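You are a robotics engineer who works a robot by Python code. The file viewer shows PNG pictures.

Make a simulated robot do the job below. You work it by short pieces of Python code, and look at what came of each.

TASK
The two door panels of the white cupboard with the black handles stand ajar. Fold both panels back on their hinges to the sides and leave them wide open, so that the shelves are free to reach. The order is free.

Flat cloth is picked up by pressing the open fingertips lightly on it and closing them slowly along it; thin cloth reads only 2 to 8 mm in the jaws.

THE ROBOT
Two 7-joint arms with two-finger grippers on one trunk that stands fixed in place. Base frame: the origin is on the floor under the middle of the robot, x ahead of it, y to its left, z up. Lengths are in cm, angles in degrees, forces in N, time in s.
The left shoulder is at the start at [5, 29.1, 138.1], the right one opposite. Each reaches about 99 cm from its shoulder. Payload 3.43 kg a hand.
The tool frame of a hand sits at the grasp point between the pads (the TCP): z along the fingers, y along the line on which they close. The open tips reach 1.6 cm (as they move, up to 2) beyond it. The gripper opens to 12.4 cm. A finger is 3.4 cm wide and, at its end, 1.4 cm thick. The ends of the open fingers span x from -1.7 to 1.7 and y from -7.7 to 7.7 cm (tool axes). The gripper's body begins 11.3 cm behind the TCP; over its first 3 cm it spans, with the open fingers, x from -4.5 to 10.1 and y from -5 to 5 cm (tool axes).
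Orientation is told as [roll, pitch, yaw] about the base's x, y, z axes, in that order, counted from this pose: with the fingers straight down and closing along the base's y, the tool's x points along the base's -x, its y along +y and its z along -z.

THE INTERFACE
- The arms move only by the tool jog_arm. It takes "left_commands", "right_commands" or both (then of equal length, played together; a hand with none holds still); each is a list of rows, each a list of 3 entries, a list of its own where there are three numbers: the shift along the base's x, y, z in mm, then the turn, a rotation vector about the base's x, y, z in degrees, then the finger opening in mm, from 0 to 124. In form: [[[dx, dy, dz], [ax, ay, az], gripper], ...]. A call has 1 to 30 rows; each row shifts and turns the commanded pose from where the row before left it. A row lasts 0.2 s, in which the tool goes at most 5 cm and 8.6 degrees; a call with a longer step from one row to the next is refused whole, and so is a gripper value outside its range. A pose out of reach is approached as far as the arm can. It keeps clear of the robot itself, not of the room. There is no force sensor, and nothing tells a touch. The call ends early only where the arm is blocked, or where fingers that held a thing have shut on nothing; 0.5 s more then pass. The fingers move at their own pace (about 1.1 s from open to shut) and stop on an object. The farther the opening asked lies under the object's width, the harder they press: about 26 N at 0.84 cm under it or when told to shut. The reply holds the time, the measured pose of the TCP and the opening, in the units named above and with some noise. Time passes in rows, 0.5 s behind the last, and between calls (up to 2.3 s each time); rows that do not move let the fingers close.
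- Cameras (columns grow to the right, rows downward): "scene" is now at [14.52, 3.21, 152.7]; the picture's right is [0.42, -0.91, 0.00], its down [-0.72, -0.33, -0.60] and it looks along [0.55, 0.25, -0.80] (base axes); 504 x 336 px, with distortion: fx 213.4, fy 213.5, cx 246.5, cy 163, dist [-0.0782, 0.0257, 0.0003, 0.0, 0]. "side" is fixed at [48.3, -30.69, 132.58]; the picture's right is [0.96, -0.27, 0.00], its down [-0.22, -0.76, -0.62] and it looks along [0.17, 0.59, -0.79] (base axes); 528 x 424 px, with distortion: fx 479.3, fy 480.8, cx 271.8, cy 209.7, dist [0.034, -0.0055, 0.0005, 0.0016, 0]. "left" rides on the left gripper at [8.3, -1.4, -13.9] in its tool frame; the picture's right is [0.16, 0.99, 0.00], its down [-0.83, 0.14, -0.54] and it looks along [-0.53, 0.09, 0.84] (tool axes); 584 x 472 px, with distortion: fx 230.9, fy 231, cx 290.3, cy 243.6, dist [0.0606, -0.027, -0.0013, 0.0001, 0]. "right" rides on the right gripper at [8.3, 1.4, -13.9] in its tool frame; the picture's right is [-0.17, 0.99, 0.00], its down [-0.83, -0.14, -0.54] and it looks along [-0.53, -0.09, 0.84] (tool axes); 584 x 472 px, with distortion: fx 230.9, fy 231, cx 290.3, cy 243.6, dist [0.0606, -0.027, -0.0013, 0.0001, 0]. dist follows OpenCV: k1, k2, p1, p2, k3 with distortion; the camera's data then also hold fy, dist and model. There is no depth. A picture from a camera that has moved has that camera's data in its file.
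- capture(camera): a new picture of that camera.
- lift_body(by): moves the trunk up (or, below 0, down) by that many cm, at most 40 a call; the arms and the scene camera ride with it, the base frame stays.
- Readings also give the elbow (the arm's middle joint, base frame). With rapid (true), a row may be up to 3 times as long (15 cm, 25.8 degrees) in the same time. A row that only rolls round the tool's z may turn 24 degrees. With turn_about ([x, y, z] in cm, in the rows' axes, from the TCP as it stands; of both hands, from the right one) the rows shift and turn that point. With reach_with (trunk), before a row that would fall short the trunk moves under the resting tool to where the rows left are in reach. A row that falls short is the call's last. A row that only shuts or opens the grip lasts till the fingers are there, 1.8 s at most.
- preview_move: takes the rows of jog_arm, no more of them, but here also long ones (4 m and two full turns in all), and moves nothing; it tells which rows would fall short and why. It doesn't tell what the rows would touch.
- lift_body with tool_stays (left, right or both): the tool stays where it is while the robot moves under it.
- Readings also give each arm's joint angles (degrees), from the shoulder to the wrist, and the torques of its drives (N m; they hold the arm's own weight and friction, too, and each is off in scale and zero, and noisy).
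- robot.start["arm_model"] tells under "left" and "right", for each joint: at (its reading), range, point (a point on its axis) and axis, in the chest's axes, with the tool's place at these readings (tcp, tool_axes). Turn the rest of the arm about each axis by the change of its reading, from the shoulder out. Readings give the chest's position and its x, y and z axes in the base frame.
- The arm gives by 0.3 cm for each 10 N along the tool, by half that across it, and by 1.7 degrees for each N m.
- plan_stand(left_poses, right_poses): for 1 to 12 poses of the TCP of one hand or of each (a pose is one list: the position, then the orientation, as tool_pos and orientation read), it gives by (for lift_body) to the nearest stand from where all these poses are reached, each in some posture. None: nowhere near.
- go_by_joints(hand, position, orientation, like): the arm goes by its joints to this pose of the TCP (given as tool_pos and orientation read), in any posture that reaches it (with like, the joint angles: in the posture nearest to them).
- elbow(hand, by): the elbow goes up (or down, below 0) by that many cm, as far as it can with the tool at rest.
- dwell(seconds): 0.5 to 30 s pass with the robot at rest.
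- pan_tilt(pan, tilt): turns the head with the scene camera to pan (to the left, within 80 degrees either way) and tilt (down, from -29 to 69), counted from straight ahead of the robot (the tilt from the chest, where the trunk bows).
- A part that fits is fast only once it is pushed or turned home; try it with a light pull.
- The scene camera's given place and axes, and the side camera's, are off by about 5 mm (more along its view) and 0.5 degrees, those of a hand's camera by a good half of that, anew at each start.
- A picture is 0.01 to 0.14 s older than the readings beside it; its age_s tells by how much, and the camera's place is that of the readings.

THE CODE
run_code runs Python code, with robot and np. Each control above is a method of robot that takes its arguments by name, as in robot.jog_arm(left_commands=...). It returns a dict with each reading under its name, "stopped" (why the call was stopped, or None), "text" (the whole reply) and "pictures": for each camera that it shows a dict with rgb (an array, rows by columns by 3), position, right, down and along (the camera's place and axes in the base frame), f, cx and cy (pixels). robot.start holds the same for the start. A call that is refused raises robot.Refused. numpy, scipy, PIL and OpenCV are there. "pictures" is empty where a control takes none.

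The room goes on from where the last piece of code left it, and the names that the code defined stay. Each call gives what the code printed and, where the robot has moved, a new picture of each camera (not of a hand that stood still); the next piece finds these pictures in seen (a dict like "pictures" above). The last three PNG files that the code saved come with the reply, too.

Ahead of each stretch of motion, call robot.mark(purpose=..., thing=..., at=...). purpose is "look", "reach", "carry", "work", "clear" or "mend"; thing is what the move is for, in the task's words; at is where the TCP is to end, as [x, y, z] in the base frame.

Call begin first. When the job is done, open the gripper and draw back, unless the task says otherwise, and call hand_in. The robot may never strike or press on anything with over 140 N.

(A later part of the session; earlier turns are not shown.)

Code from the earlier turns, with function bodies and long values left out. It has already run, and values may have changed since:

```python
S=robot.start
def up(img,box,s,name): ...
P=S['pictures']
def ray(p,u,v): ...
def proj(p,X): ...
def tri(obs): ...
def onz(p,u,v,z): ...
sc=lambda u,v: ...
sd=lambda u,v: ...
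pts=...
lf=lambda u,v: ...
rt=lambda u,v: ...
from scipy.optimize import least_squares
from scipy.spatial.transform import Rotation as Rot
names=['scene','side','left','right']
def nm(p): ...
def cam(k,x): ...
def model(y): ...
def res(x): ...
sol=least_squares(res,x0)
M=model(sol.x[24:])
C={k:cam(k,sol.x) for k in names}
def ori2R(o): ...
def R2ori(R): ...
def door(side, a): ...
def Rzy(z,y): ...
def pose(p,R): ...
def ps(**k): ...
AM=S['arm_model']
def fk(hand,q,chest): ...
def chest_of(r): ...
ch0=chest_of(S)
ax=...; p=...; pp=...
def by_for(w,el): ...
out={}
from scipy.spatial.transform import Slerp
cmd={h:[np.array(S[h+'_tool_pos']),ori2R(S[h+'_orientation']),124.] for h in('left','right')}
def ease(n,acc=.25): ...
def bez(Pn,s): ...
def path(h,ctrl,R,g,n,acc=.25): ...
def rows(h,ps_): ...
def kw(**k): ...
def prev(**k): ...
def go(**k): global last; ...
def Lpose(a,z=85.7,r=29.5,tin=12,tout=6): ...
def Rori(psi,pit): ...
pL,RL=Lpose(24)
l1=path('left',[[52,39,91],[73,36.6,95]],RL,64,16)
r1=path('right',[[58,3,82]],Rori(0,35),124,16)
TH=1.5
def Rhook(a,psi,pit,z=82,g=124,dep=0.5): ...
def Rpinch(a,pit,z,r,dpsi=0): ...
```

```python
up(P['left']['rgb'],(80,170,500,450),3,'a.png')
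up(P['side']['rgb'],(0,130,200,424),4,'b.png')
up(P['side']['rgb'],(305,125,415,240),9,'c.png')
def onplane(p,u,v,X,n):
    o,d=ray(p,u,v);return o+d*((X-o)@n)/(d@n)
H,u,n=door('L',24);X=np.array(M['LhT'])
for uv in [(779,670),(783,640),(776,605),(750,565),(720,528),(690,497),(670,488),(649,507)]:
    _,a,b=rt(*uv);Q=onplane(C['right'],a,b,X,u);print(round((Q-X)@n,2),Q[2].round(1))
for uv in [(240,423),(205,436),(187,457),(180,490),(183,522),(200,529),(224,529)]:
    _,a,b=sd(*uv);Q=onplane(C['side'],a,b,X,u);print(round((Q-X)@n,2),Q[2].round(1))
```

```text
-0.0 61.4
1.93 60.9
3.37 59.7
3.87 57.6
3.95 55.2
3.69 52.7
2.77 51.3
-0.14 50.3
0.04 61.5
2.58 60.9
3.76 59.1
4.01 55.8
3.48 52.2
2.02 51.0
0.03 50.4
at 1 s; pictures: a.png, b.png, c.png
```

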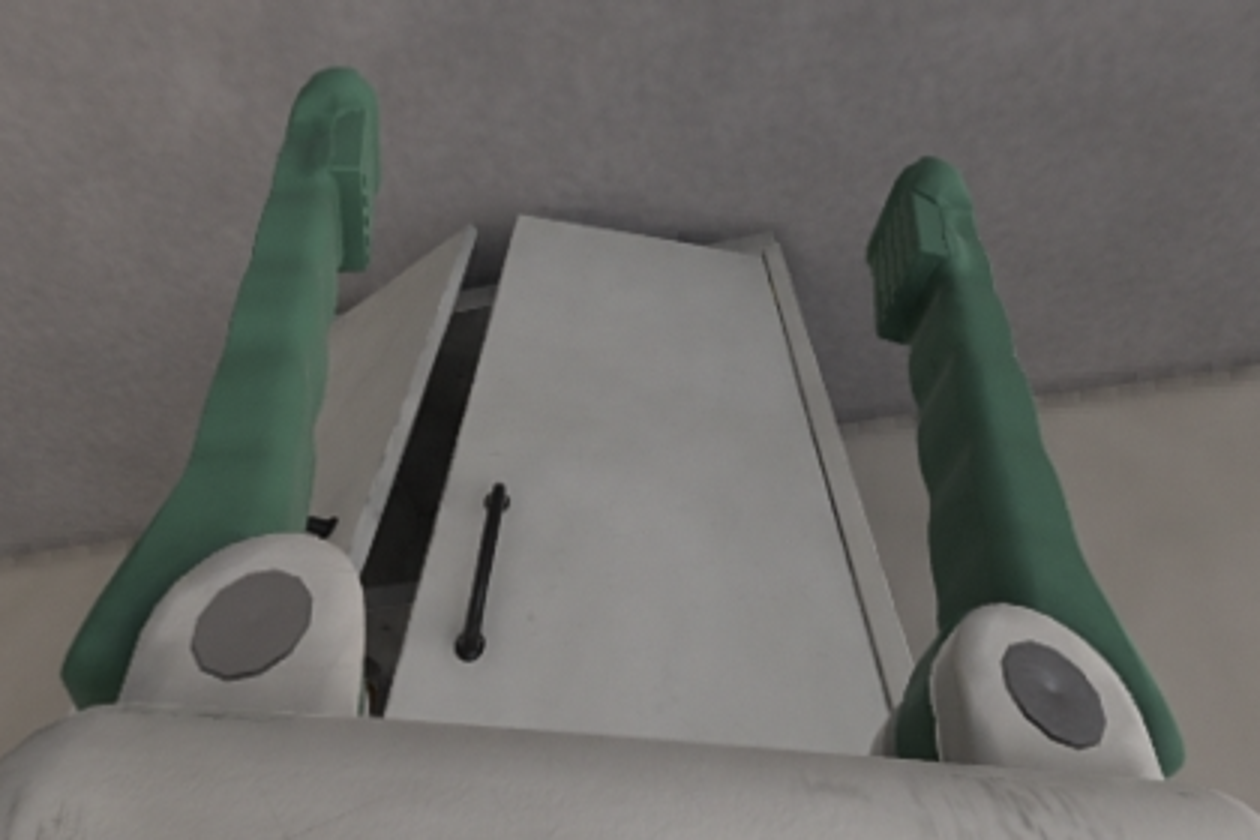

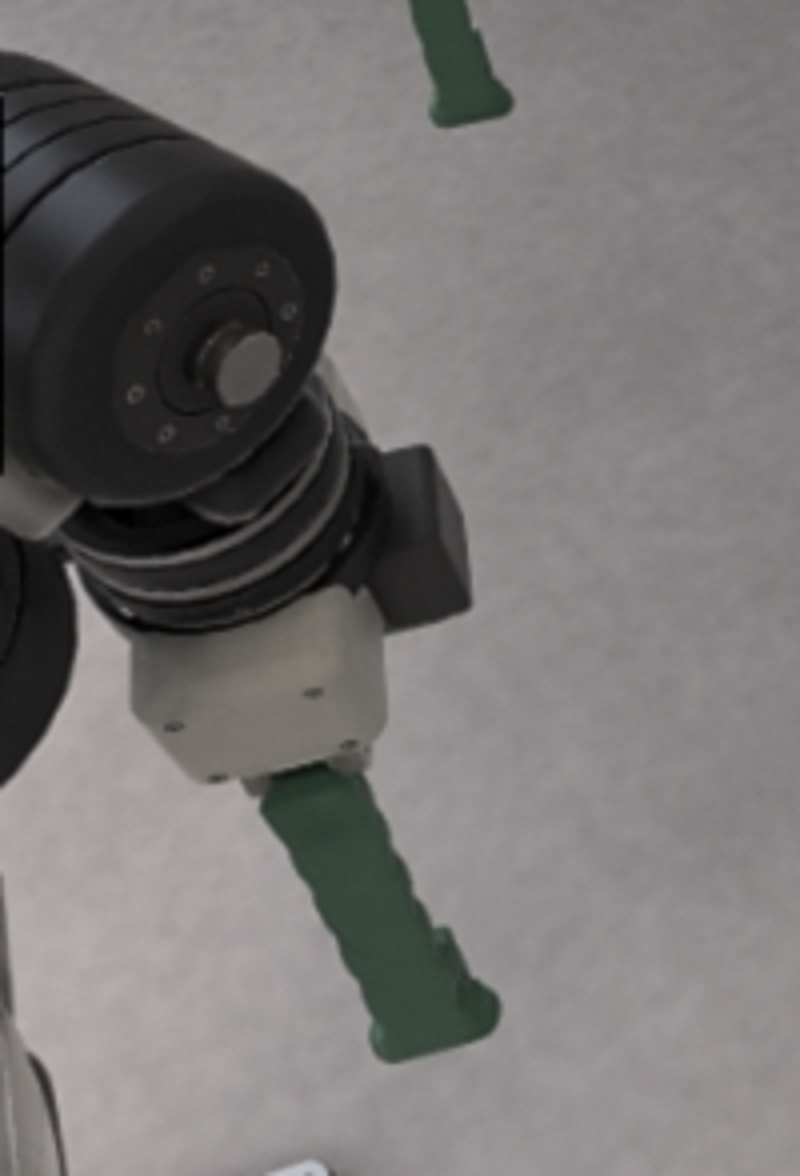

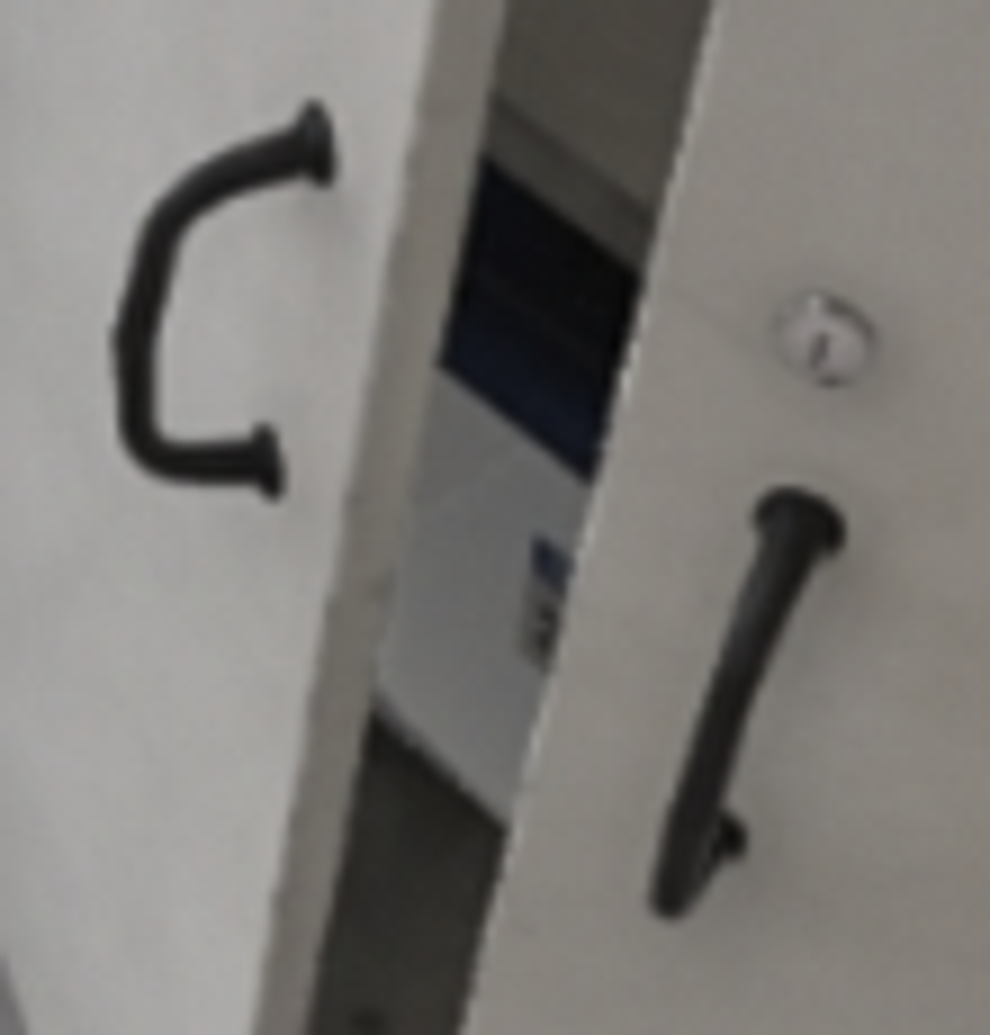

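```python
import warnings;warnings.filterwarnings('ignore')
def ik(h,p,R,q0,chest,w=0.02):
    rg=np.array(AM[h]['range']);mid=rg.mean(1);half=(rg[:,1]-rg[:,0])/2
    def f(q):
        a,Ra,_,_=fk(h,q,chest)
        return np.r_[(a-p)*3,Rot.from_matrix(Ra@R.T).as_rotvec(degrees=True),w*(q-q0),.6*((q-mid)/half)**6]
    s=least_squares(f,np.clip(q0,rg[:,0]+1.1,rg[:,1]-1.1),bounds=(rg[:,0]+1,rg[:,1]-1),max_nfev=40)
    return s.x,np.linalg.norm(s.fun[:3])/3,np.linalg.norm(s.fun[3:6])
Rc=Rot.from_euler('y',30,degrees=True).as_matrix();chg=(np.array([14.3,0,86])-Rc@[2,0,0],Rc)
RH={'L':29.7,'R':30.0}
def hpose(side,a,psi,pit,dep=.4,z=55.9):
    H,u,n=door(side,a);R=Rori(psi,pit);return H+u*RH[side]+n*3.95+[0,0,z]+R[:,2]*dep,R
for h,side,sched in (('left','L',[(24,5,30),(45,-5,30),(70,-12,33),(90,-20,35),(110,-25,35),(130,-35,38),(150,-50,40)]),('right','R',[(24,42,25),(45,50,25),(70,58,25),(90,62,25),(100,62,25),(110,60,25),(115,58,25),(120,56,25)])):
    q=np.array(S[h+'_joint angles'])
    for a,psi,pit in sched:
        p,R=hpose(side,a,psi,pit);q,e1,e2=ik(h,p,R,q,chg)
        print(h,a,p.round(1),q.round(0),round(e1,2),round(e2,1),fk(h,q,chg)[2][3].round(0),robot.plan_stand(**{h+'_poses':[pose(p,R)]})['by'])
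```

```text
left 24 [79.3 36.4 55.7] [ 47.  -5.  13. 110.  -2. -66.  -9.] 0.0 0.0 [28. 26. 50.] -40.0
left 45 [69.  39.9 55.7] [ 35.  21.  20. 123. -62. -52.  59.] 0.02 0.2 [20. 44. 51.] -30.0
left 70 [59.3 48.6 55.7] [ 18.  36.  38. 126. -71. -27.  68.] 0.01 0.0 [11. 53. 56.] -30.0
left 90 [54.8 57.9 55.7] [  8.  46.  51. 112. -73.  -5.  57.] 0.0 0.0 [ 7. 58. 62.] -30.0
left 110 [53.8 68.3 55.7] [  2.  58.  52.  88. -71.  13.  41.] 0.0 0.0 [ 8. 63. 69.] -40.0
left 130 [56.4 78.3 55.7] [-24.  91.  31.  56. -34.  58.  47.] 0.03 0.1 [18. 68. 85.] -50.0
left 150 [62.3 86.8 55.6] [-65. 110.  49.  21.  -5.  79.  63.] 3.04 11.7 [30. 64. 83.] None
right 24 [85.9 19.7 55.7] [ 77. -13. -38.  58. -16. -34.  24.] 0.02 0.0 [ 43. -18.  62.] -50.0
right 45 [81.2  9.8 55.7] [ 70.   1. -31.  78. -38. -34.  33.] 0.0 0.0 [ 41. -28.  58.] -50.0
right 70 [80.7 -3.3 55.7] [ 71.  15. -24.  80. -57. -19.  38.] 0.0 0.0 [ 41. -38.  60.] -50.0
right 90 [ 84.4 -13.1  55.7] [ 79.  22. -24.  63. -65.  -4.  31.] 0.0 0.0 [ 44. -42.  65.] -50.0
right 100 [ 87.5 -17.4  55.7] [ 87.  23. -28.  48. -66.   4.  24.] 0.01 0.0 [ 46. -43.  69.] -50.0
right 110 [ 91.2 -21.1  55.7] [ 98.  22. -43.  27. -63.  18.  19.] 0.02 0.1 [ 49. -41.  75.] -50.0
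right 115 [ 93.4 -22.7  55.7] [104.  20. -64.  19. -53.  35.  29.] 0.03 0.1 [ 50. -40.  77.] -50.0
right 120 [ 95.6 -24.1  55.7] [107.  18. -84.  16. -35.  48.  48.] 0.04 0.1 [ 51. -38.  78.] -50.0
at 1 s; pictures: scene, side
```

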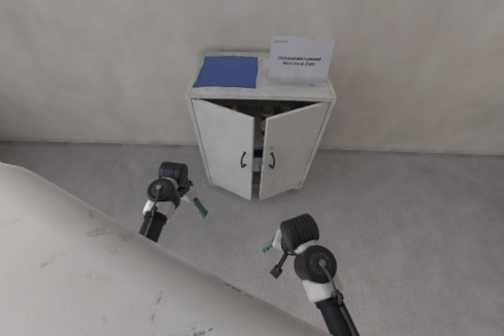

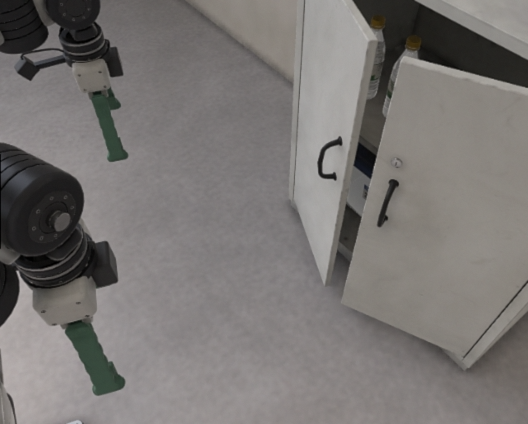

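```python
l1=path('left',[[63,36.5,77]],Rori(0,40),56,12)
r1=path('right',[[66,3,78]],Rori(42,30),56,12)
prev(left=l1,right=r1)
pv=robot.preview_move(**kw(left=l1,right=r1))
if 'every row is in reach' in pv['text']:
    robot.mark(purpose='reach',thing='black handles of both door panels',at=[63,36.5,65])
    go(left=l1,right=r1)
    r=robot.lift_body(by=-12);print(r['text'])
    if not r['stopped']:
        r=robot.lift_body(by=-39,tool_stays='both');print(r['text'])
    last=r
```

```text
left_commands 12 max step 27.9 5.6
right_commands 12 max step 34.1 8.0
left hand would fall short: row 3, 4, 5, 6, 7, 8, 9, 10, 11 (row 3: the arm would meet the robot's body; short by 2.3 cm and 5.0 degrees; another posture of the arm reaches the last pose; with reach_with the robot looks for a place from which the rows are in reach)
at 1 s; pictures: scene, side
```

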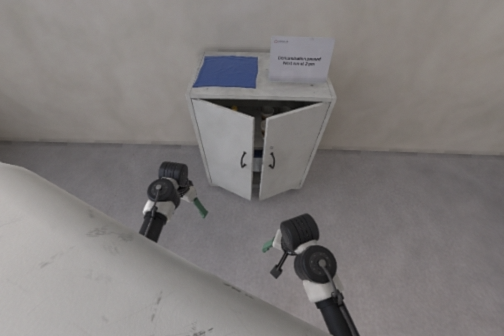

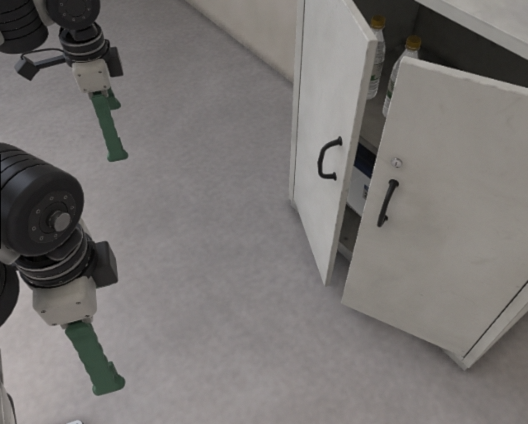

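```python
for ctrl,psi,pit in (([[69,36.5,77]],0,40),([[68,38,77]],-5,40),([[55,41,77],[68,37,77]],-3,40),([[55,42,78],[68,37.5,77]],-5,35),([[70,36.7,77]],-1,45)):
    l1=path('left',ctrl,Rori(psi,pit),56,12);print(ctrl,psi,pit);prev(left=l1,right=r1)
for pit in (30,40,50):
    q=np.array(S['left_joint angles'])
    for a,psi in [(24,-1),(45,-8),(70,-16),(90,-23),(100,-26),(110,-29),(120,-32),(130,-35)]:
        p,R=hpose('L',a,psi,pit);q,e1,e2=ik('left',p,R,q,chg)
        print(pit,a,q.round(0),round(e1,2),round(e2,1),fk('left',q,chg)[2][3].round(0))
```

```text
[[69, 36.5, 77]] 0 40
left_commands 12 max step 34.4 5.6
right_commands 12 max step 34.1 8.0
left hand would fall short: row 3, 4, 5, 6, 7, 8, 9, 10, 11 (row 3: the arm would meet the robot's body; short by 2.6 cm and 4.0 degrees; another posture of the arm reaches the last pose; with reach_with the robot looks for a place from which the rows are in reach)
[[68, 38, 77]] -5 40
left_commands 12 max step 33.1 5.6
right_commands 12 max step 34.1 8.0
left hand would fall short: row 3, 4, 5, 6, 7, 8, 9, 10, 11 (row 3: the arm would meet the robot's body; short by 2.6 cm and 4.0 degrees; another posture of the arm reaches the last pose; with reach_with the robot looks for a place from which the rows are in reach)
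[[55, 41, 77], [68, 37, 77]] -3 40
left_commands 12 max step 35.6 5.6
right_commands 12 max step 34.1 8.0
left hand would fall short: row 3, 4, 5, 6, 7, 8, 9, 10, 11 (row 3: the arm would meet the robot's body; short by 3.1 cm and 5.0 degrees; another posture of the arm reaches the last pose; with reach_with the robot looks for a place from which the rows are in reach)
[[55, 42, 78], [68, 37.5, 77]] -5 35
left_commands 12 max step 35.9 6.1
right_commands 12 max step 34.1 8.0
left hand would fall short: row 3, 4, 5, 6, 7, 8, 9, 10, 11 (row 3: the arm would meet the robot's body; short by 3.0 cm and 5.0 degrees; another posture of the arm reaches the last pose; with reach_with the robot looks for a place from which the rows are in reach)
[[70, 36.7, 77]] -1 45
left_commands 12 max step 35.4 5.0
right_commands 12 max step 34.1 8.0
left hand would fall short: row 3, 4, 5, 6, 7, 8, 9, 10, 11, 12 (row 3: the arm would meet the robot's body; short by 1.0 cm and 1.0 degrees; another posture of the arm reaches the last pose; with reach_with the robot looks for a place from which the rows are in reach)
30 24 [ 51. -12.  27. 109. -25. -68.  -5.] 0.01 0.1 [30. 23. 52.]
30 45 [ 38.  16.  27. 121. -72. -51.  57.] 0.02 0.1 [22. 41. 50.]
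30 70 [ 21.  32.  42. 123. -75. -22.  61.] 0.0 0.0 [12. 51. 54.]
30 90 [ 10.  42.  52. 108. -74.  -0.  49.] 0.0 0.0 [ 7. 57. 60.]
30 100 [  5.  50.  53.  97. -72.  10.  42.] 0.0 0.0 [ 6. 60. 65.]
30 110 [  2.  59.  50.  83. -70.  21.  35.] 0.0 0.0 [ 8. 63. 70.]
30 120 [  2.  72.  37.  65. -65.  37.  28.] 0.01 0.0 [12. 66. 76.]
30 130 [ 10.  87.  -4.  54. -24.  63.  52.] 0.1 0.4 [17. 68. 83.]
40 24 [ 55. -10.  22. 107.  -8. -81. -17.] 0.0 0.0 [33. 24. 53.]
40 45 [ 57. -22.  38. 123.  20. -96. -68.] 0.02 0.2 [33. 17. 55.]
40 70 [  74.  -21.   74.  128.    4. -114.  -89.] 0.68 3.8 [41. 18. 60.]
40 90 [  78.  -11.   84.  122.    0. -114.  -99.] 2.66 14.4 [43. 25. 61.]
40 100 [  79.   -3.   85.  115.   -0. -114. -102.] 3.33 17.1 [43. 30. 61.]
40 110 [  79.    6.   85.  103.   -0. -114. -104.] 3.82 17.5 [43. 36. 61.]
40 120 [  80.   18.   84.   85.   -0. -114. -105.] 4.22 14.0 [42. 44. 63.]
40 130 [  84.   42.   81.   44.    0. -114. -107.] 3.17 1.9 [36. 57. 71.]
50 24 [ 59.  -4.  15. 103.  -2. -92. -14.] 0.0 0.0 [36. 27. 54.]
50 45 [  55.  -13.   31.  120.    3. -104.  -43.] 0.01 0.0 [33. 22. 53.]
50 70 [  64.  -17.   59.  127.    1. -114.  -73.] 0.91 5.0 [37. 20. 56.]
50 90 [  69.   -9.   72.  122.    0. -114.  -90.] 2.56 13.9 [40. 26. 57.]
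50 100 [  71.   -2.   75.  115.   -0. -114.  -94.] 3.11 16.1 [40. 31. 58.]
50 110 [  73.    7.   76.  104.   -0. -114.  -98.] 3.5 16.2 [41. 37. 59.]
50 120 [  75.   18.   75.   88.   -0. -114. -101.] 3.71 13.0 [40. 44. 61.]
50 130 [  81.   35.   73.   57.    0. -114. -103.] 3.09 2.3 [38. 54. 68.]
at 1 s; pictures: scene, side
```

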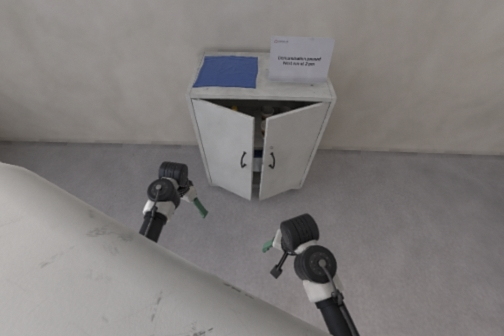

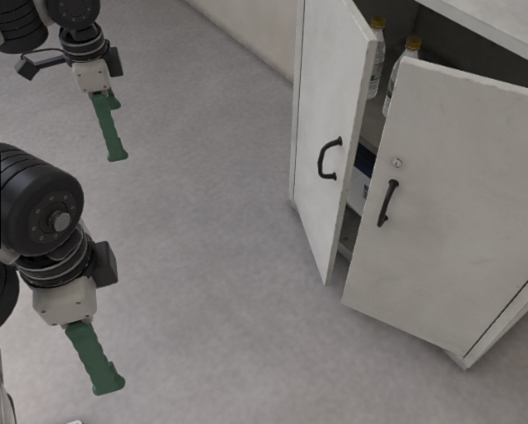

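```python
def path(h,ctrl,R,g,n,acc=.25,rot=lambda s:s,gs=lambda s:s):
    p0,Ra,g0=cmd[h];sl=Slerp([0,1],Rot.from_matrix([Ra,R]))
    return [(bez([p0]+list(ctrl),s),sl(float(np.clip(rot(s),0,1))).as_matrix(),g0+(g-g0)*float(np.clip(gs(s),0,1))) for s in ease(n,acc)]
for ctrl,psi,pit,e in (([[68,36.5,78]],0,28,1.6),([[55,38,82],[68,36.5,80]],0,28,1.3),([[52,36,80],[68,36.5,80]],0,28,1.),([[52,35,78],[68,36.5,79]],5,28,1.5)):
    l1=path('left',ctrl,Rori(psi,pit),56,14,rot=lambda s:s**e);r1=path('right',[[66,3,78]],Rori(42,28),56,14);print(ctrl,psi,pit,e);prev(left=l1,right=r1)
```

```text
[[68, 36.5, 78]] 0 28 1.6
left_commands 14 max step 28.5 8.4
right_commands 14 max step 29.0 7.0
left hand would fall short: row 5, 6, 7, 8, 9, 10, 11, 12, 13, 14 (row 5: the arm would meet the robot's body; short by 1.4 cm and 2.0 degrees; another posture of the arm reaches the last pose; with reach_with the robot looks for a place from which the rows are in reach)
[[55, 38, 82], [68, 36.5, 80]] 0 28 1.3
left_commands 14 max step 33.5 7.2
right_commands 14 max step 29.0 7.0
left hand would fall short: row 5, 6, 7, 8, 9, 10, 11, 12, 13 (row 5: the arm would meet the robot's body; short by 3.1 cm and 5.0 degrees; another posture of the arm reaches the last pose; with reach_with the robot looks for a place from which the rows are in reach)
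[[52, 36, 80], [68, 36.5, 80]] 0 28 1.0
left_commands 14 max step 29.5 5.9
right_commands 14 max step 29.0 7.0
left hand would fall short: row 4, 5, 6, 7, 8, 9, 10, 11, 12, 13, 14 (row 4: the arm would meet the robot's body; short by 3.0 cm and 6.0 degrees; another posture of the arm reaches the last pose; with reach_with the robot looks for a place from which the rows are in reach)
[[52, 35, 78], [68, 36.5, 79]] 5 28 1.5
left_commands 14 max step 29.6 8.0
right_commands 14 max step 29.0 7.0
every row is in reach
at 1 s; pictures: scene, side
```

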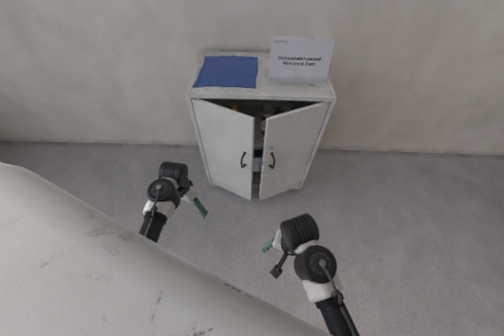

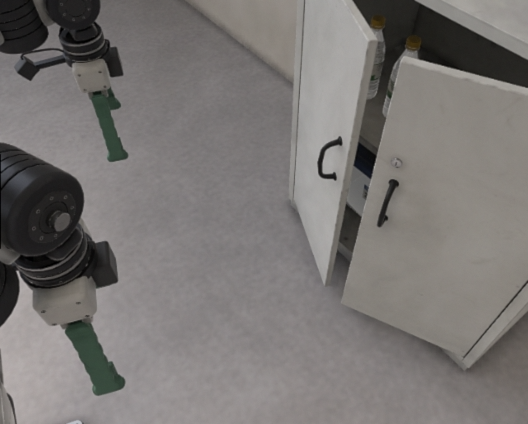

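```python
l1=path('left',[[52,35,77],[68,35,77]],Rori(10,28),56,14,rot=lambda s:s**1.45);r1=path('right',[[66,3,78]],Rori(42,28),56,14)
prev(left=l1,right=r1)
pv=robot.preview_move(**kw(left=l1,right=r1))
if 'every row is in reach' in pv['text']:
    robot.mark(purpose='reach',thing='black handles of both door panels',at=[68,35,65])
    r=go(left=l1,right=r1)
    if not r['stopped']:
        r=robot.lift_body(by=-12);print(r['text'])
    if not r['stopped']:
        r=robot.lift_body(by=-39,tool_stays='both');print(r['text'])
    last=r
```

```text
left_commands 14 max step 29.5 7.9
right_commands 14 max step 29.0 7.0
every row is in reach
left pos [68.13, 35.03, 77.04] err [0.13 0.03 0.04] [ 0.   0.1 -0. ] gap 5.7 q [26.7, -3.8, 8.5, 68.6, 4.3, -13.6, -4.4] tq [13.26, -0.15, -1.68, 9.67, -0.21, 1.02, -0.04]
right pos [65.85, 2.94, 77.78] err [-0.15 -0.06 -0.22] [ 0.   0.1 -0.2] gap 5.69 q [44.5, 5.7, -48.7, 55.5, -8.2, -6.2, 22.3] tq [19.01, -3.55, 3.18, 9.57, 0.88, 0.95, -0.06]
time_s: 6.7
left_tool_pos: [68.13, 35.04, 65.06]
left_orientation: [0.5, -61.9, 9.4]
left_finger_gap: 5.7
left_joint angles: [32.0, -1.5, 3.8, 77.0, 6.7, -16.5, -0.6]
left_joint torques: [11.95, 0.74, -0.61, 9.69, -0.09, 1.03, 0.0]
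left_elbow: [12.55, 28.35, 86.77]
right_tool_pos: [65.96, 2.84, 65.95]
right_orientation: [0.3, -61.8, 41.6]
right_finger_gap: 5.69
right_joint angles: [46.0, 3.2, -34.5, 65.6, -13.5, -13.1, 9.3]
right_joint torques: [16.85, -4.94, 1.35, 9.94, 0.36, 1.23, -0.09]
right_elbow: [21.39, -29.63, 88.81]
trunk travel left (down, up): [-40.8, 18.3]
chest position: [6.73, -0.08, 126.28]
chest axes: [[0.8629, 0.0, -0.5054], [0.0, 1.0, 0.0], [0.5054, 0.0, 0.8629]]
head pan, tilt: [24.9, 52.8]
time_s: 11.5
left_tool_pos: [68.08, 35.04, 65.09]
left_orientation: [0.6, -62.1, 9.4]
left_finger_gap: 5.7
left_joint angles: [40.7, -2.3, 0.4, 126.3, 19.5, -60.2, -14.9]
left_joint torques: [8.54, -0.84, -1.05, 8.93, -0.42, 0.99, 0.01]
left_elbow: [15.95, 27.41, 60.25]
left hand out of reach, approached as far as the arm can: row 1
right_tool_pos: [65.94, 2.93, 66.15]
right_orientation: [0.2, -61.9, 41.7]
right_finger_gap: 5.69
right_joint angles: [56.7, 4.4, -26.0, 114.8, -37.0, -55.9, 32.7]
right_joint torques: [14.22, -3.4, 1.71, 8.91, 1.0, 1.02, -0.11]
right_elbow: [26.36, -30.71, 61.99]
trunk travel left (down, up): [-14.5, 44.6]
chest position: [12.96, -0.03, 99.97]
chest axes: [[0.7266, 0.0, -0.6871], [0.0, 1.0, 0.0], [0.6871, 0.0, 0.7266]]
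head pan, tilt: [24.9, 52.8]
at 12 s; pictures: scene, right, left, side
```

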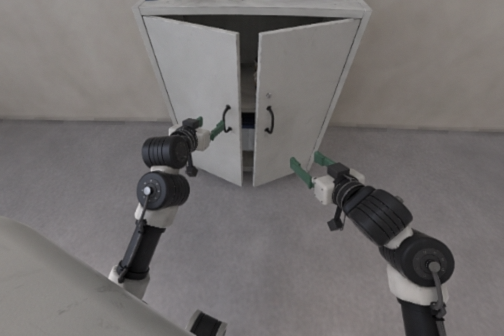

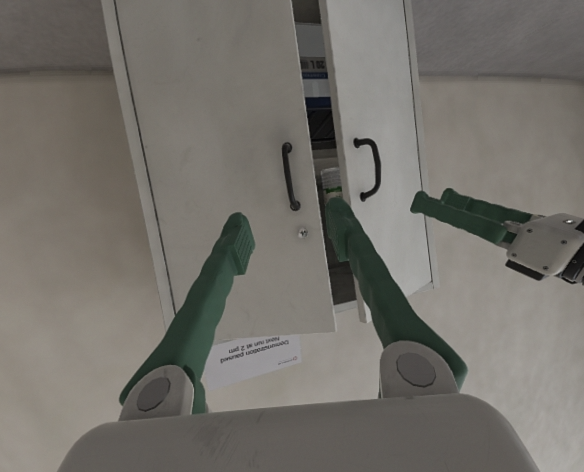

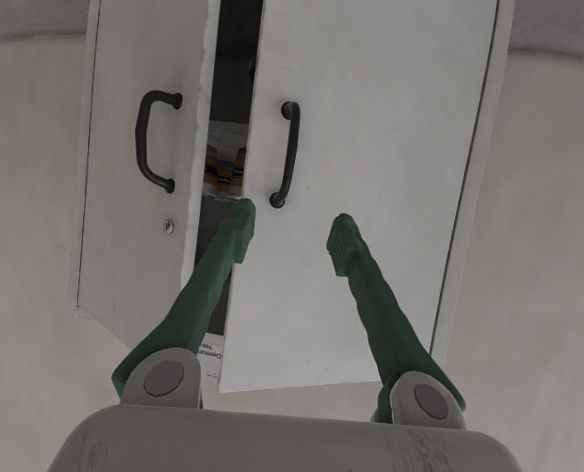

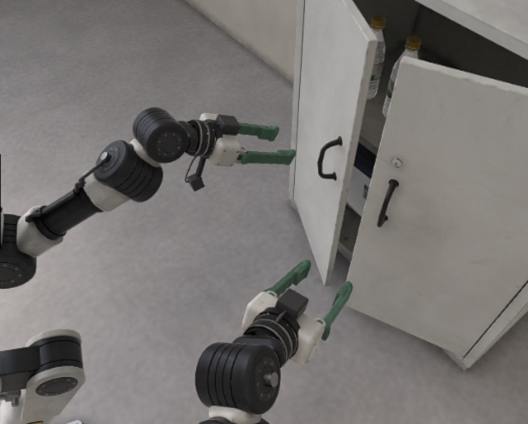

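```python
P1=dict(seen)
up(P1['left']['rgb'],(50,70,470,410),3,'a.png')
up(P1['right']['rgb'],(140,110,460,360),4,'b.png')
up(P1['scene']['rgb'],(120,0,390,200),5,'c.png')
for k in P1:
    print(k,{n:proj(P1[k],X)[0].round(1).tolist() for n,X in M.items()})
```

```text
scene {'Ltop': [234.7, 34.0], 'Lbot': [240.9, 188.2], 'Rtop': [260.3, 34.4], 'Rbot': [253.1, 188.6], 'Lhingebot': [191.5, 166.9], 'Lhingetop': [141.4, 16.9], 'Rhingebot': [305.7, 169.9], 'Rhingetop': [360.9, 19.7], 'LhT': [226.7, 108.1], 'LhB': [228.7, 130.1], 'RhT': [268.6, 109.2], 'RhB': [266.4, 131.1]}
right {'Ltop': [368.3, 324.8], 'Lbot': [312.7, -101.4], 'Rtop': [337.9, 333.0], 'Rbot': [276.2, -106.9], 'Lhingebot': [404.7, -15.7], 'Lhingetop': [434.5, 282.2], 'Rhingebot': [110.3, -42.1], 'Rhingetop': [183.1, 344.1], 'LhT': [365.9, 197.0], 'LhB': [359.6, 142.2], 'RhT': [296.5, 206.3], 'RhB': [287.9, 147.5]}
left {'Ltop': [216.1, 395.8], 'Lbot': [298.1, -27.8], 'Rtop': [168.2, 384.1], 'Rbot': [266.7, -45.4], 'Lhingebot': [488.8, -84.6], 'Lhingetop': [421.4, 383.6], 'Rhingebot': [120.7, -89.3], 'Rhingetop': [74.4, 307.8], 'LhT': [276.5, 202.8], 'LhB': [288.6, 112.6], 'RhT': [167.3, 187.8], 'RhB': [174.8, 102.3]}
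side {'Ltop': [369.2, 41.5], 'Lbot': [325.2, 286.4], 'Rtop': [401.3, 61.3], 'Rbot': [341.5, 303.0], 'Lhingebot': [293.2, 200.3], 'Lhingetop': [307.7, -51.7], 'Rhingebot': [462.4, 357.9], 'Rhingetop': [653.7, 130.9], 'LhT': [339.5, 141.8], 'LhB': [334.1, 177.1], 'RhT': [393.8, 184.7], 'RhB': [383.3, 219.0]}
at 12 s; pictures: a.png, b.png, c.png
```

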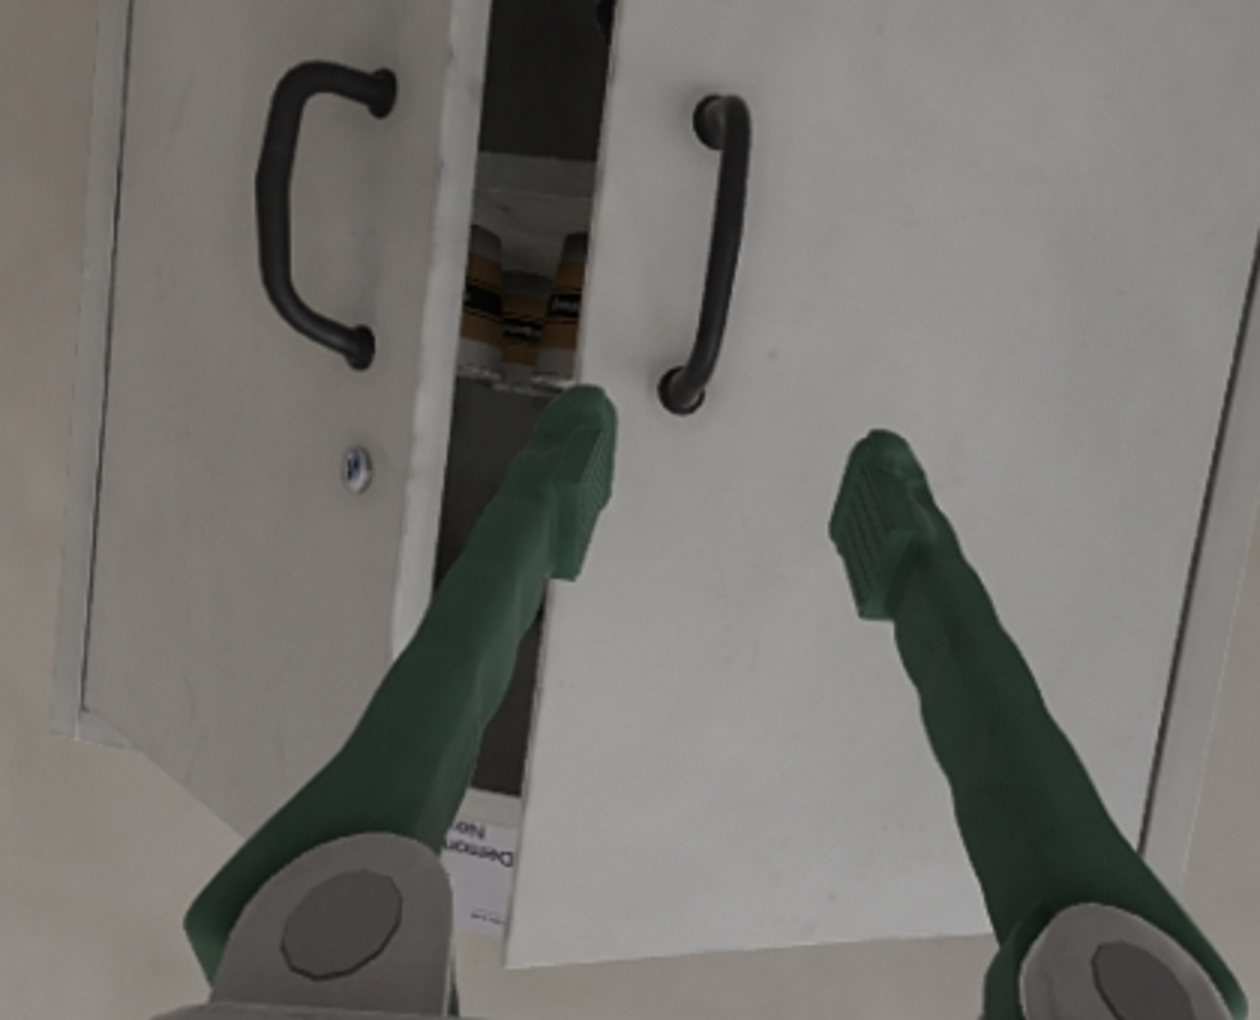

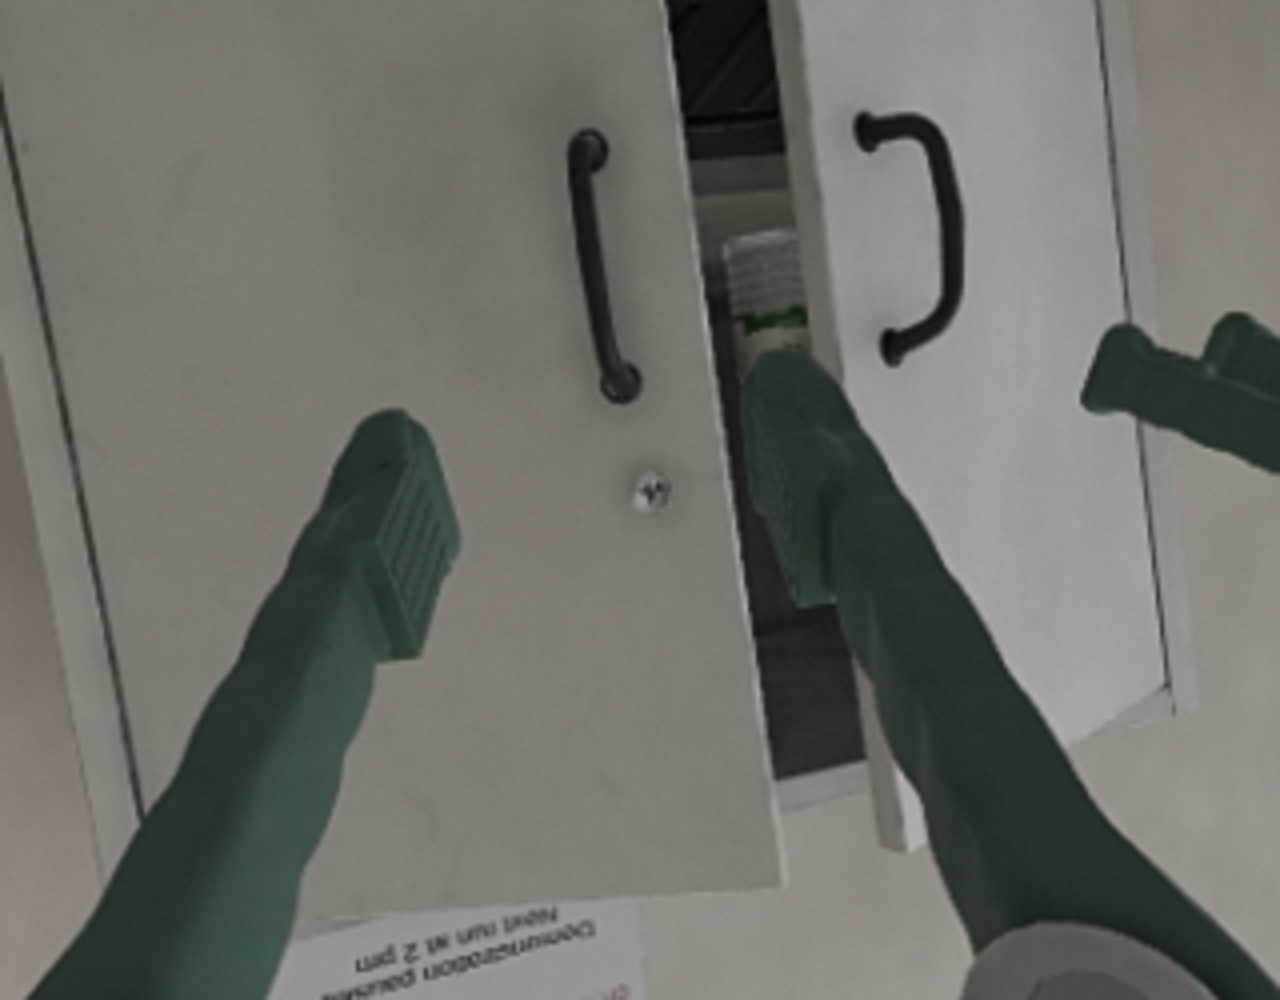

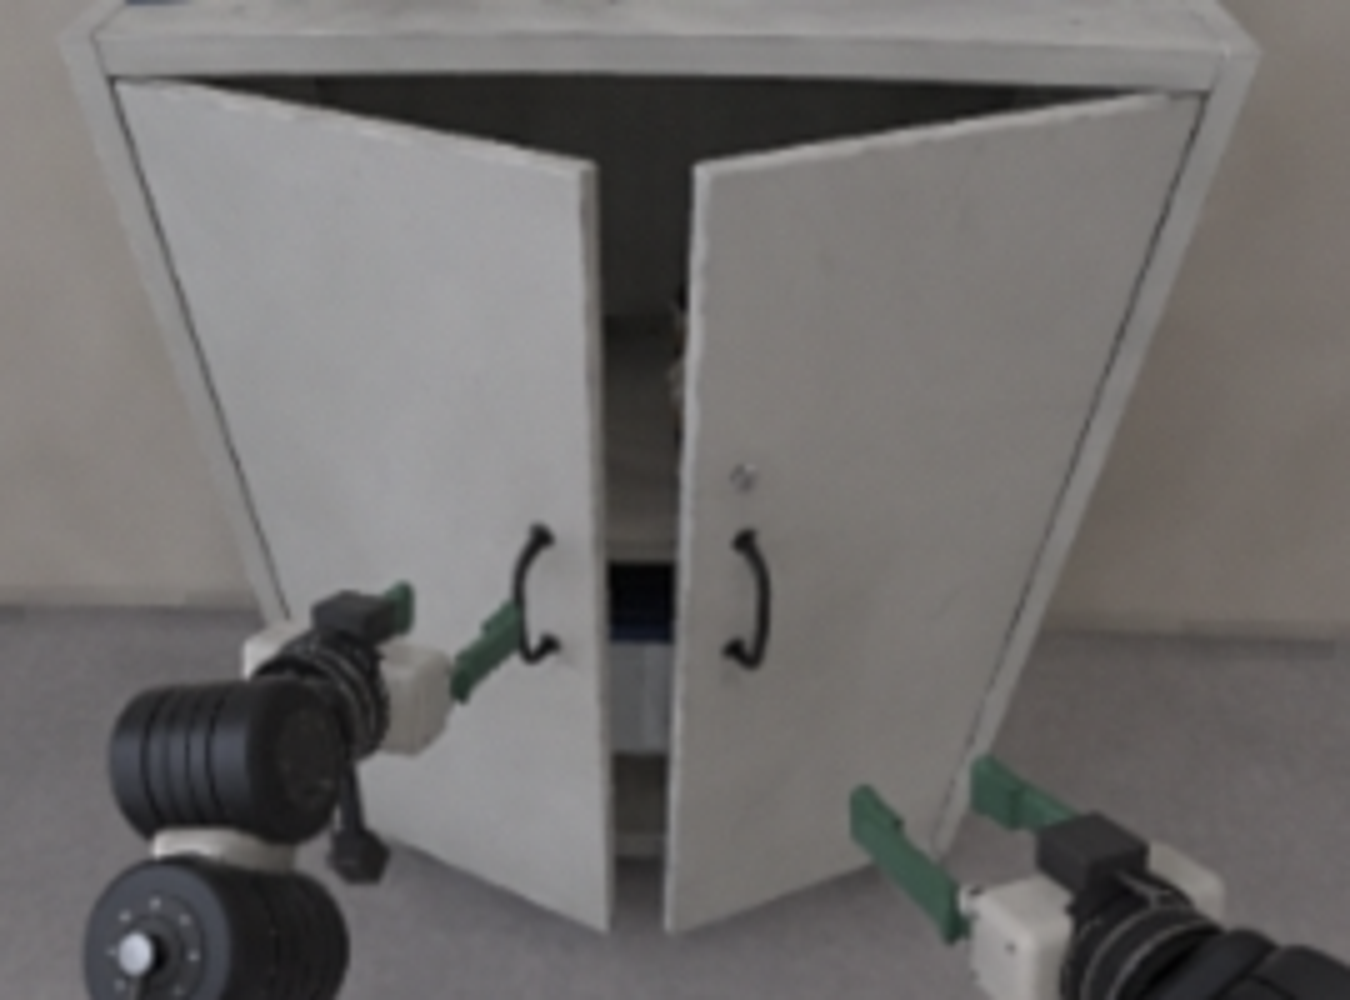

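```python
mk=lambda p,k,x0,y0,s:(lambda u,v:(k,p,x0+(u+.5)/s-.5,y0+(v+.5)/s-.5))
l1_=mk(P1['left'],'left',50,70,3);r1_=mk(P1['right'],'right',140,110,4);s1_=mk(P1['scene'],'scene',120,0,5)
OB={k:[(nm(p),p,u,v) for p,u,v in pts[k]] for k in list(M)+['lock']}
OB['LhT']+=[l1_(681,391),r1_(890,347),s1_(541,535)];OB['LhB']+=[l1_(716,122),r1_(866,131),s1_(549,644)]
OB['RhT']+=[l1_(362,347),r1_(621,383),s1_(744,541)];OB['RhB']+=[l1_(383,93),r1_(588,151),s1_(735,650)]
OB['lock']+=[l1_(357,470),r1_(651,492),s1_(742,476)]
OB['Ltop']+=[l1_(505,968),r1_(905,851),s1_(582,168)];OB['Rtop']+=[r1_(783,886),s1_(707,170)]
OB['Lbot']+=[s1_(606,932)];OB['Rbot']+=[s1_(671,934)]
OB['Lhingetop']+=[r1_(1167,686),s1_(112,80)];OB['Rhingetop']+=[l1_(83,708),s1_(1206,94)]
LN={'L':[l1_(1143,845),l1_(1257,250),r1_(1098,5),r1_(1128,315),s1_(288,615)],'R':[l1_(130,5),l1_(105,370),r1_(3,100),r1_(141,815),s1_(975,740)]}
def camc(k,p,x):
    i=names.index(k);d=x[i*6:i*6+6];B=np.stack([p['right'],p['down'],p['along']],1);q=dict(p)
    q['position']=p['position']+B@d[:3];B2=B@Rot.from_rotvec(np.radians(d[3:])).as_matrix()
    q['right'],q['down'],q['along']=B2.T;return q
def res2(x):
    Mm=model(x[24:]);Mm['lock']=x[40:43];r=[]
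    for k,X in Mm.items():
        for c,p,u,v in OB[k]: r+=list((proj(camc(c,p,x),X)[0]-[u,v])/0.7)
    for s,Hh in(('L',x[24:26]),('R',x[26:28])):
        for c,p,u,v in LN[s]:
            o,d=ray(camc(c,p,x),u,v);w=Hh-o[:2];w/=np.linalg.norm(w);r.append((d[0]*w[1]-d[1]*w[0])*p['f']/.5)
    for i,s in enumerate([1,1,.6,.6]): r+=list(x[i*6:i*6+3]/(.45*s))+list(x[i*6+3:i*6+6]/(.4*s))
    return np.array(r)
sol2=least_squares(res2,np.r_[np.zeros(24),sol.x[24:],88,22.5,67],loss='soft_l1',f_scale=2);print(sol2.cost,len(sol2.fun));print(sol2.x[:24].reshape(4,6).round(2));M=model(sol2.x[24:]);XC=sol2.x[:24]
for k in M:print(k,np.round(M[k],2))
print(np.sqrt(np.diag(np.linalg.inv(sol2.jac.T@sol2.jac)))[24:].round(2))
y=sol2.x[24:]
print(np.linalg.norm(y[0:2]-y[2:4]),np.linalg.norm(y[0:2]-y[4:6]),np.linalg.norm(y[6:8]-y[2:4]),np.linalg.norm(y[0:2]-y[10:12]),np.linalg.norm(y[12:14]-y[2:4]))
for a,b in((y[0:2],y[2:4]),(y[0:2],y[4:6]),(y[2:4],y[6:8]),(y[0:2],y[10:12]),(y[2:4],y[12:14])):print(np.degrees(np.arctan2(*(b-a)[::-1])))
cc=lambda o:(camc(o[0],o[1],XC),o[2],o[3])
print('Lbar',tri([cc(l1_(726,250)),cc(r1_(952,232))]));print('Rbar',tri([cc(l1_(273,195)),cc(r1_(591,257))]))
```

```text
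30.063858309591964 154
[[-0.12  0.04 -0.5  -0.45 -0.18 -0.19]
 [ 0.11  0.21  0.01  0.08 -0.07 -0.03]
 [ 0.12  0.13  0.13 -0.07  0.08  0.06]
 [ 0.16  0.05 -0.04  0.11  0.46  0.08]]
Ltop [82.78 32.31 87.48]
Lbot [82.78 32.31  6.05]
Rtop [85.5  25.96 87.48]
Rbot [85.5  25.96  6.05]
Lhingebot [83.48 66.55  6.05]
Lhingetop [83.48 66.55 87.48]
Rhingebot [110.89   2.23   6.05]
Rhingetop [110.89   2.23  87.48]
LhT [82.46 36.51 61.19]
LhB [82.46 36.51 50.1 ]
RhT [88.38 22.65 61.19]
RhB [88.38 22.65 50.1 ]
[0.18 0.35 0.28 0.21 0.15 0.22 0.17 0.22 0.46 0.17 0.15 0.22 0.18 0.2
 0.21 0.18 0.19 0.2  0.18]
69.91289896489684 34.24061632723713 34.74998196505392 30.049854851112578 30.383182485016114
-66.9208450765065
-91.17052621918674
136.93292576319863
-91.94151793645071
137.7811246980423
Lbar (array([78.52525541, 36.76283412, 56.31951211]), [array([-0.1,  0.8]), array([ 0.1, -0.4])])
Rbar (array([85.60914913, 19.7056957 , 55.98928362]), [array([-0.1, -0.9]), array([0. , 0.6])])
at 12 s; pictures: none, as the robot has not moved
```

```python
HL=np.array([83.5,66.6]);HR=np.array([110.8,2.3]);YAW=23.08
BAR={'L':np.array([78.52,36.7,55.7]),'R':np.array([85.65,19.72,55.7])};A0={'L':24.3,'R':23.9}
def bar(side,a):
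    H=np.r_[HL if side=='L' else HR,0];s=-1 if side=='L' else 1
    return H+Rot.from_euler('z',s*(a-A0[side]),degrees=True).apply(BAR[side]-H)
def hpose(side,a,psi,pit=28,dep=.3):
    R=Rori(psi,pit);return bar(side,a)+R[:,2]*dep,R
for h in cmd: cmd[h][0]=cmd[h][0]-[0,0,12]
psiL=lambda a:np.interp(a,[24,45,70,90,110,130],[8,-2,-10,-17,-25,-35])
psiR=lambda a:np.interp(a,[24,45,70,90,100,110,120],[42,50,58,62,62,60,56])
aa=[24,32,40,48,56,64,72,80,88,96,104,112,120]
prev(left=[(*hpose('L',a,psiL(a)),56) for a in aa])
prev(right=[(*hpose('R',a,psiR(a)),56) for a in aa])
print(ps(right_poses=[pose(*hpose('R',a,psiR(a))) for a in (24,60,90,110)]))
print(ps(right_poses=[pose(*hpose('R',a,psiR(a))) for a in (24,60,90,120)]))
```

```text
left_commands 13 max step 145.5 4.0
every row is in reach
right_commands 13 max step 280.3 3.2
right hand would fall short: row 12, 13 (row 12: the arm is stretched; short by 0.6 cm and 0.0 degrees; the last pose is in reach with the trunk moved by -5.0 cm; with reach_with the robot looks for a place from which the rows are in reach)
by: -10.0
by: None
at 12 s; pictures: scene, side
```

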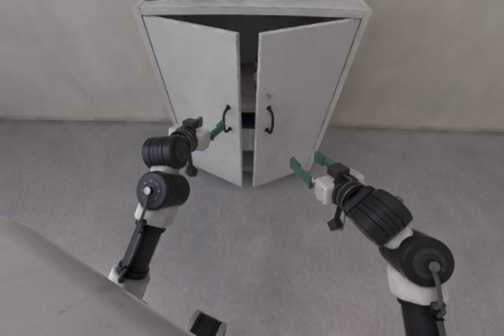

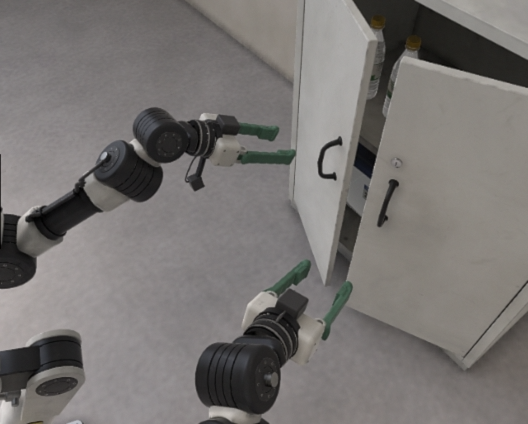

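```python
robot.mark(purpose='reach',thing='black handles of both door panels',at=[68,35,58])
last=robot.lift_body(by=-7);print(last['text'])
for h in cmd: cmd[h][0]=cmd[h][0]-[0,0,7]
prev(left=[(*hpose('L',a,psiL(a)),56) for a in aa],right=[(*hpose('R',a,psiR(a)),56) for a in aa])
```

```text
time_s: 13.1
left_tool_pos: [68.11, 35.04, 58.27]
left_orientation: [0.5, -62.1, 9.5]
left_finger_gap: 5.7
left_joint angles: [41.2, 1.0, -2.4, 130.2, 22.9, -61.5, -14.0]
left_joint torques: [7.19, -0.22, -0.6, 8.9, -0.33, 0.93, -0.07]
left_elbow: [16.29, 29.53, 52.28]
right_tool_pos: [65.98, 3.03, 59.04]
right_orientation: [0.2, -61.9, 41.7]
right_finger_gap: 5.69
right_joint angles: [56.4, 2.5, -24.4, 118.8, -38.4, -58.5, 31.2]
right_joint torques: [13.02, -3.93, 0.68, 9.2, 0.92, 1.05, -0.13]
right_elbow: [26.1, -29.84, 53.75]
trunk travel left (down, up): [-7.5, 51.6]
chest position: [15.32, 0.0, 92.47]
chest axes: [[0.6875, 0.0, -0.7262], [0.0, 1.0, 0.0], [0.7262, 0.0, 0.6875]]
head pan, tilt: [24.9, 52.8]
left_commands 13 max step 113.4 4.0
right_commands 13 max step 262.4 3.2
every row is in reach
at 14 s; pictures: scene, right, left, side
```

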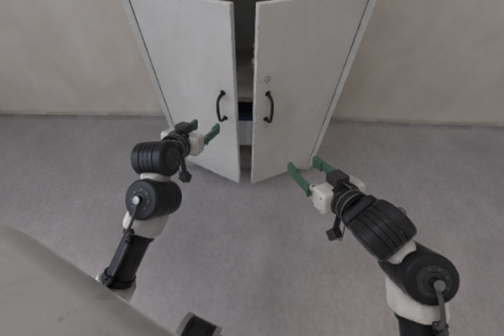

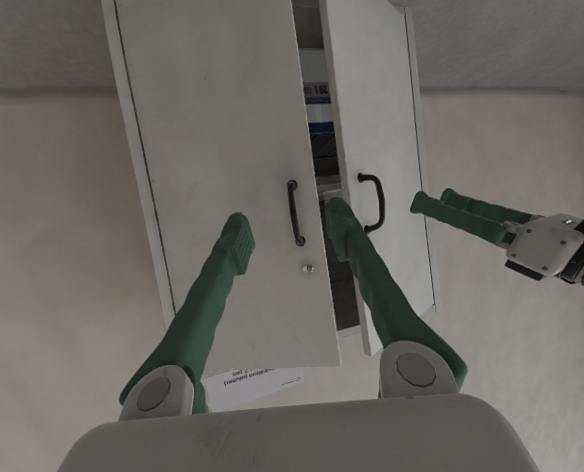

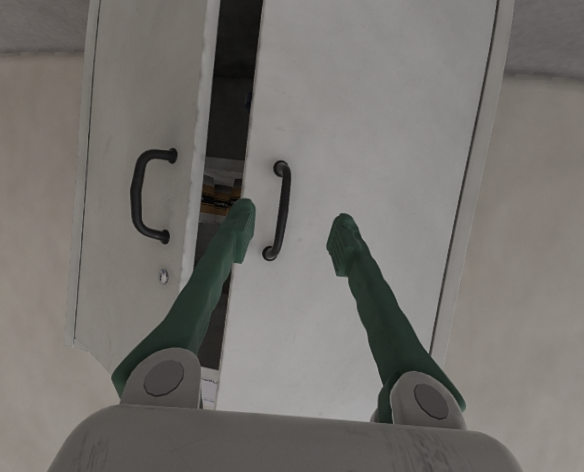

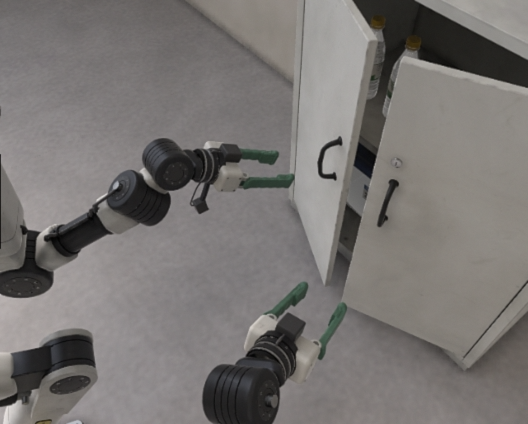

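```python
for h in cmd: cmd[h][0]=(cmd[h][0]+np.array(last[h+'_tool_pos']))/2
pL,RL=hpose('L',A0['L'],8);pR,RR=hpose('R',A0['R'],42)
l1=path('left',[pL],RL,44,10);r1=path('right',[pR],RR,44,10)
prev(left=l1,right=r1)
robot.mark(purpose='reach',thing='black handles of both door panels',at=[float(v) for v in pL.round(1)])
r=go(left=l1,right=r1)
```

```text
left_commands 10 max step 14.7 0.3
right_commands 10 max step 34.6 0.0
every row is in reach
left pos [78.7, 36.63, 55.49] err [-0.08 -0.11 -0.07] [ 0.2  0.  -0.1] gap 4.36 q [53.6, 2.9, 3.9, 110.8, 3.9, -56.2, 0.4] tq [12.89, 1.2, 0.26, 8.78, -0.05, 1.02, 0.02]
right pos [85.65, 20.04, 55.53] err [-0.2   0.14 -0.03] [ 0.   0.2 -0.2] gap 4.41 q [86.4, -16.0, -33.6, 58.0, -12.6, -35.6, 13.7] tq [23.84, -10.76, 1.45, 11.21, 0.51, 1.03, -0.04]
at 19 s; pictures: scene, right, left, side
```

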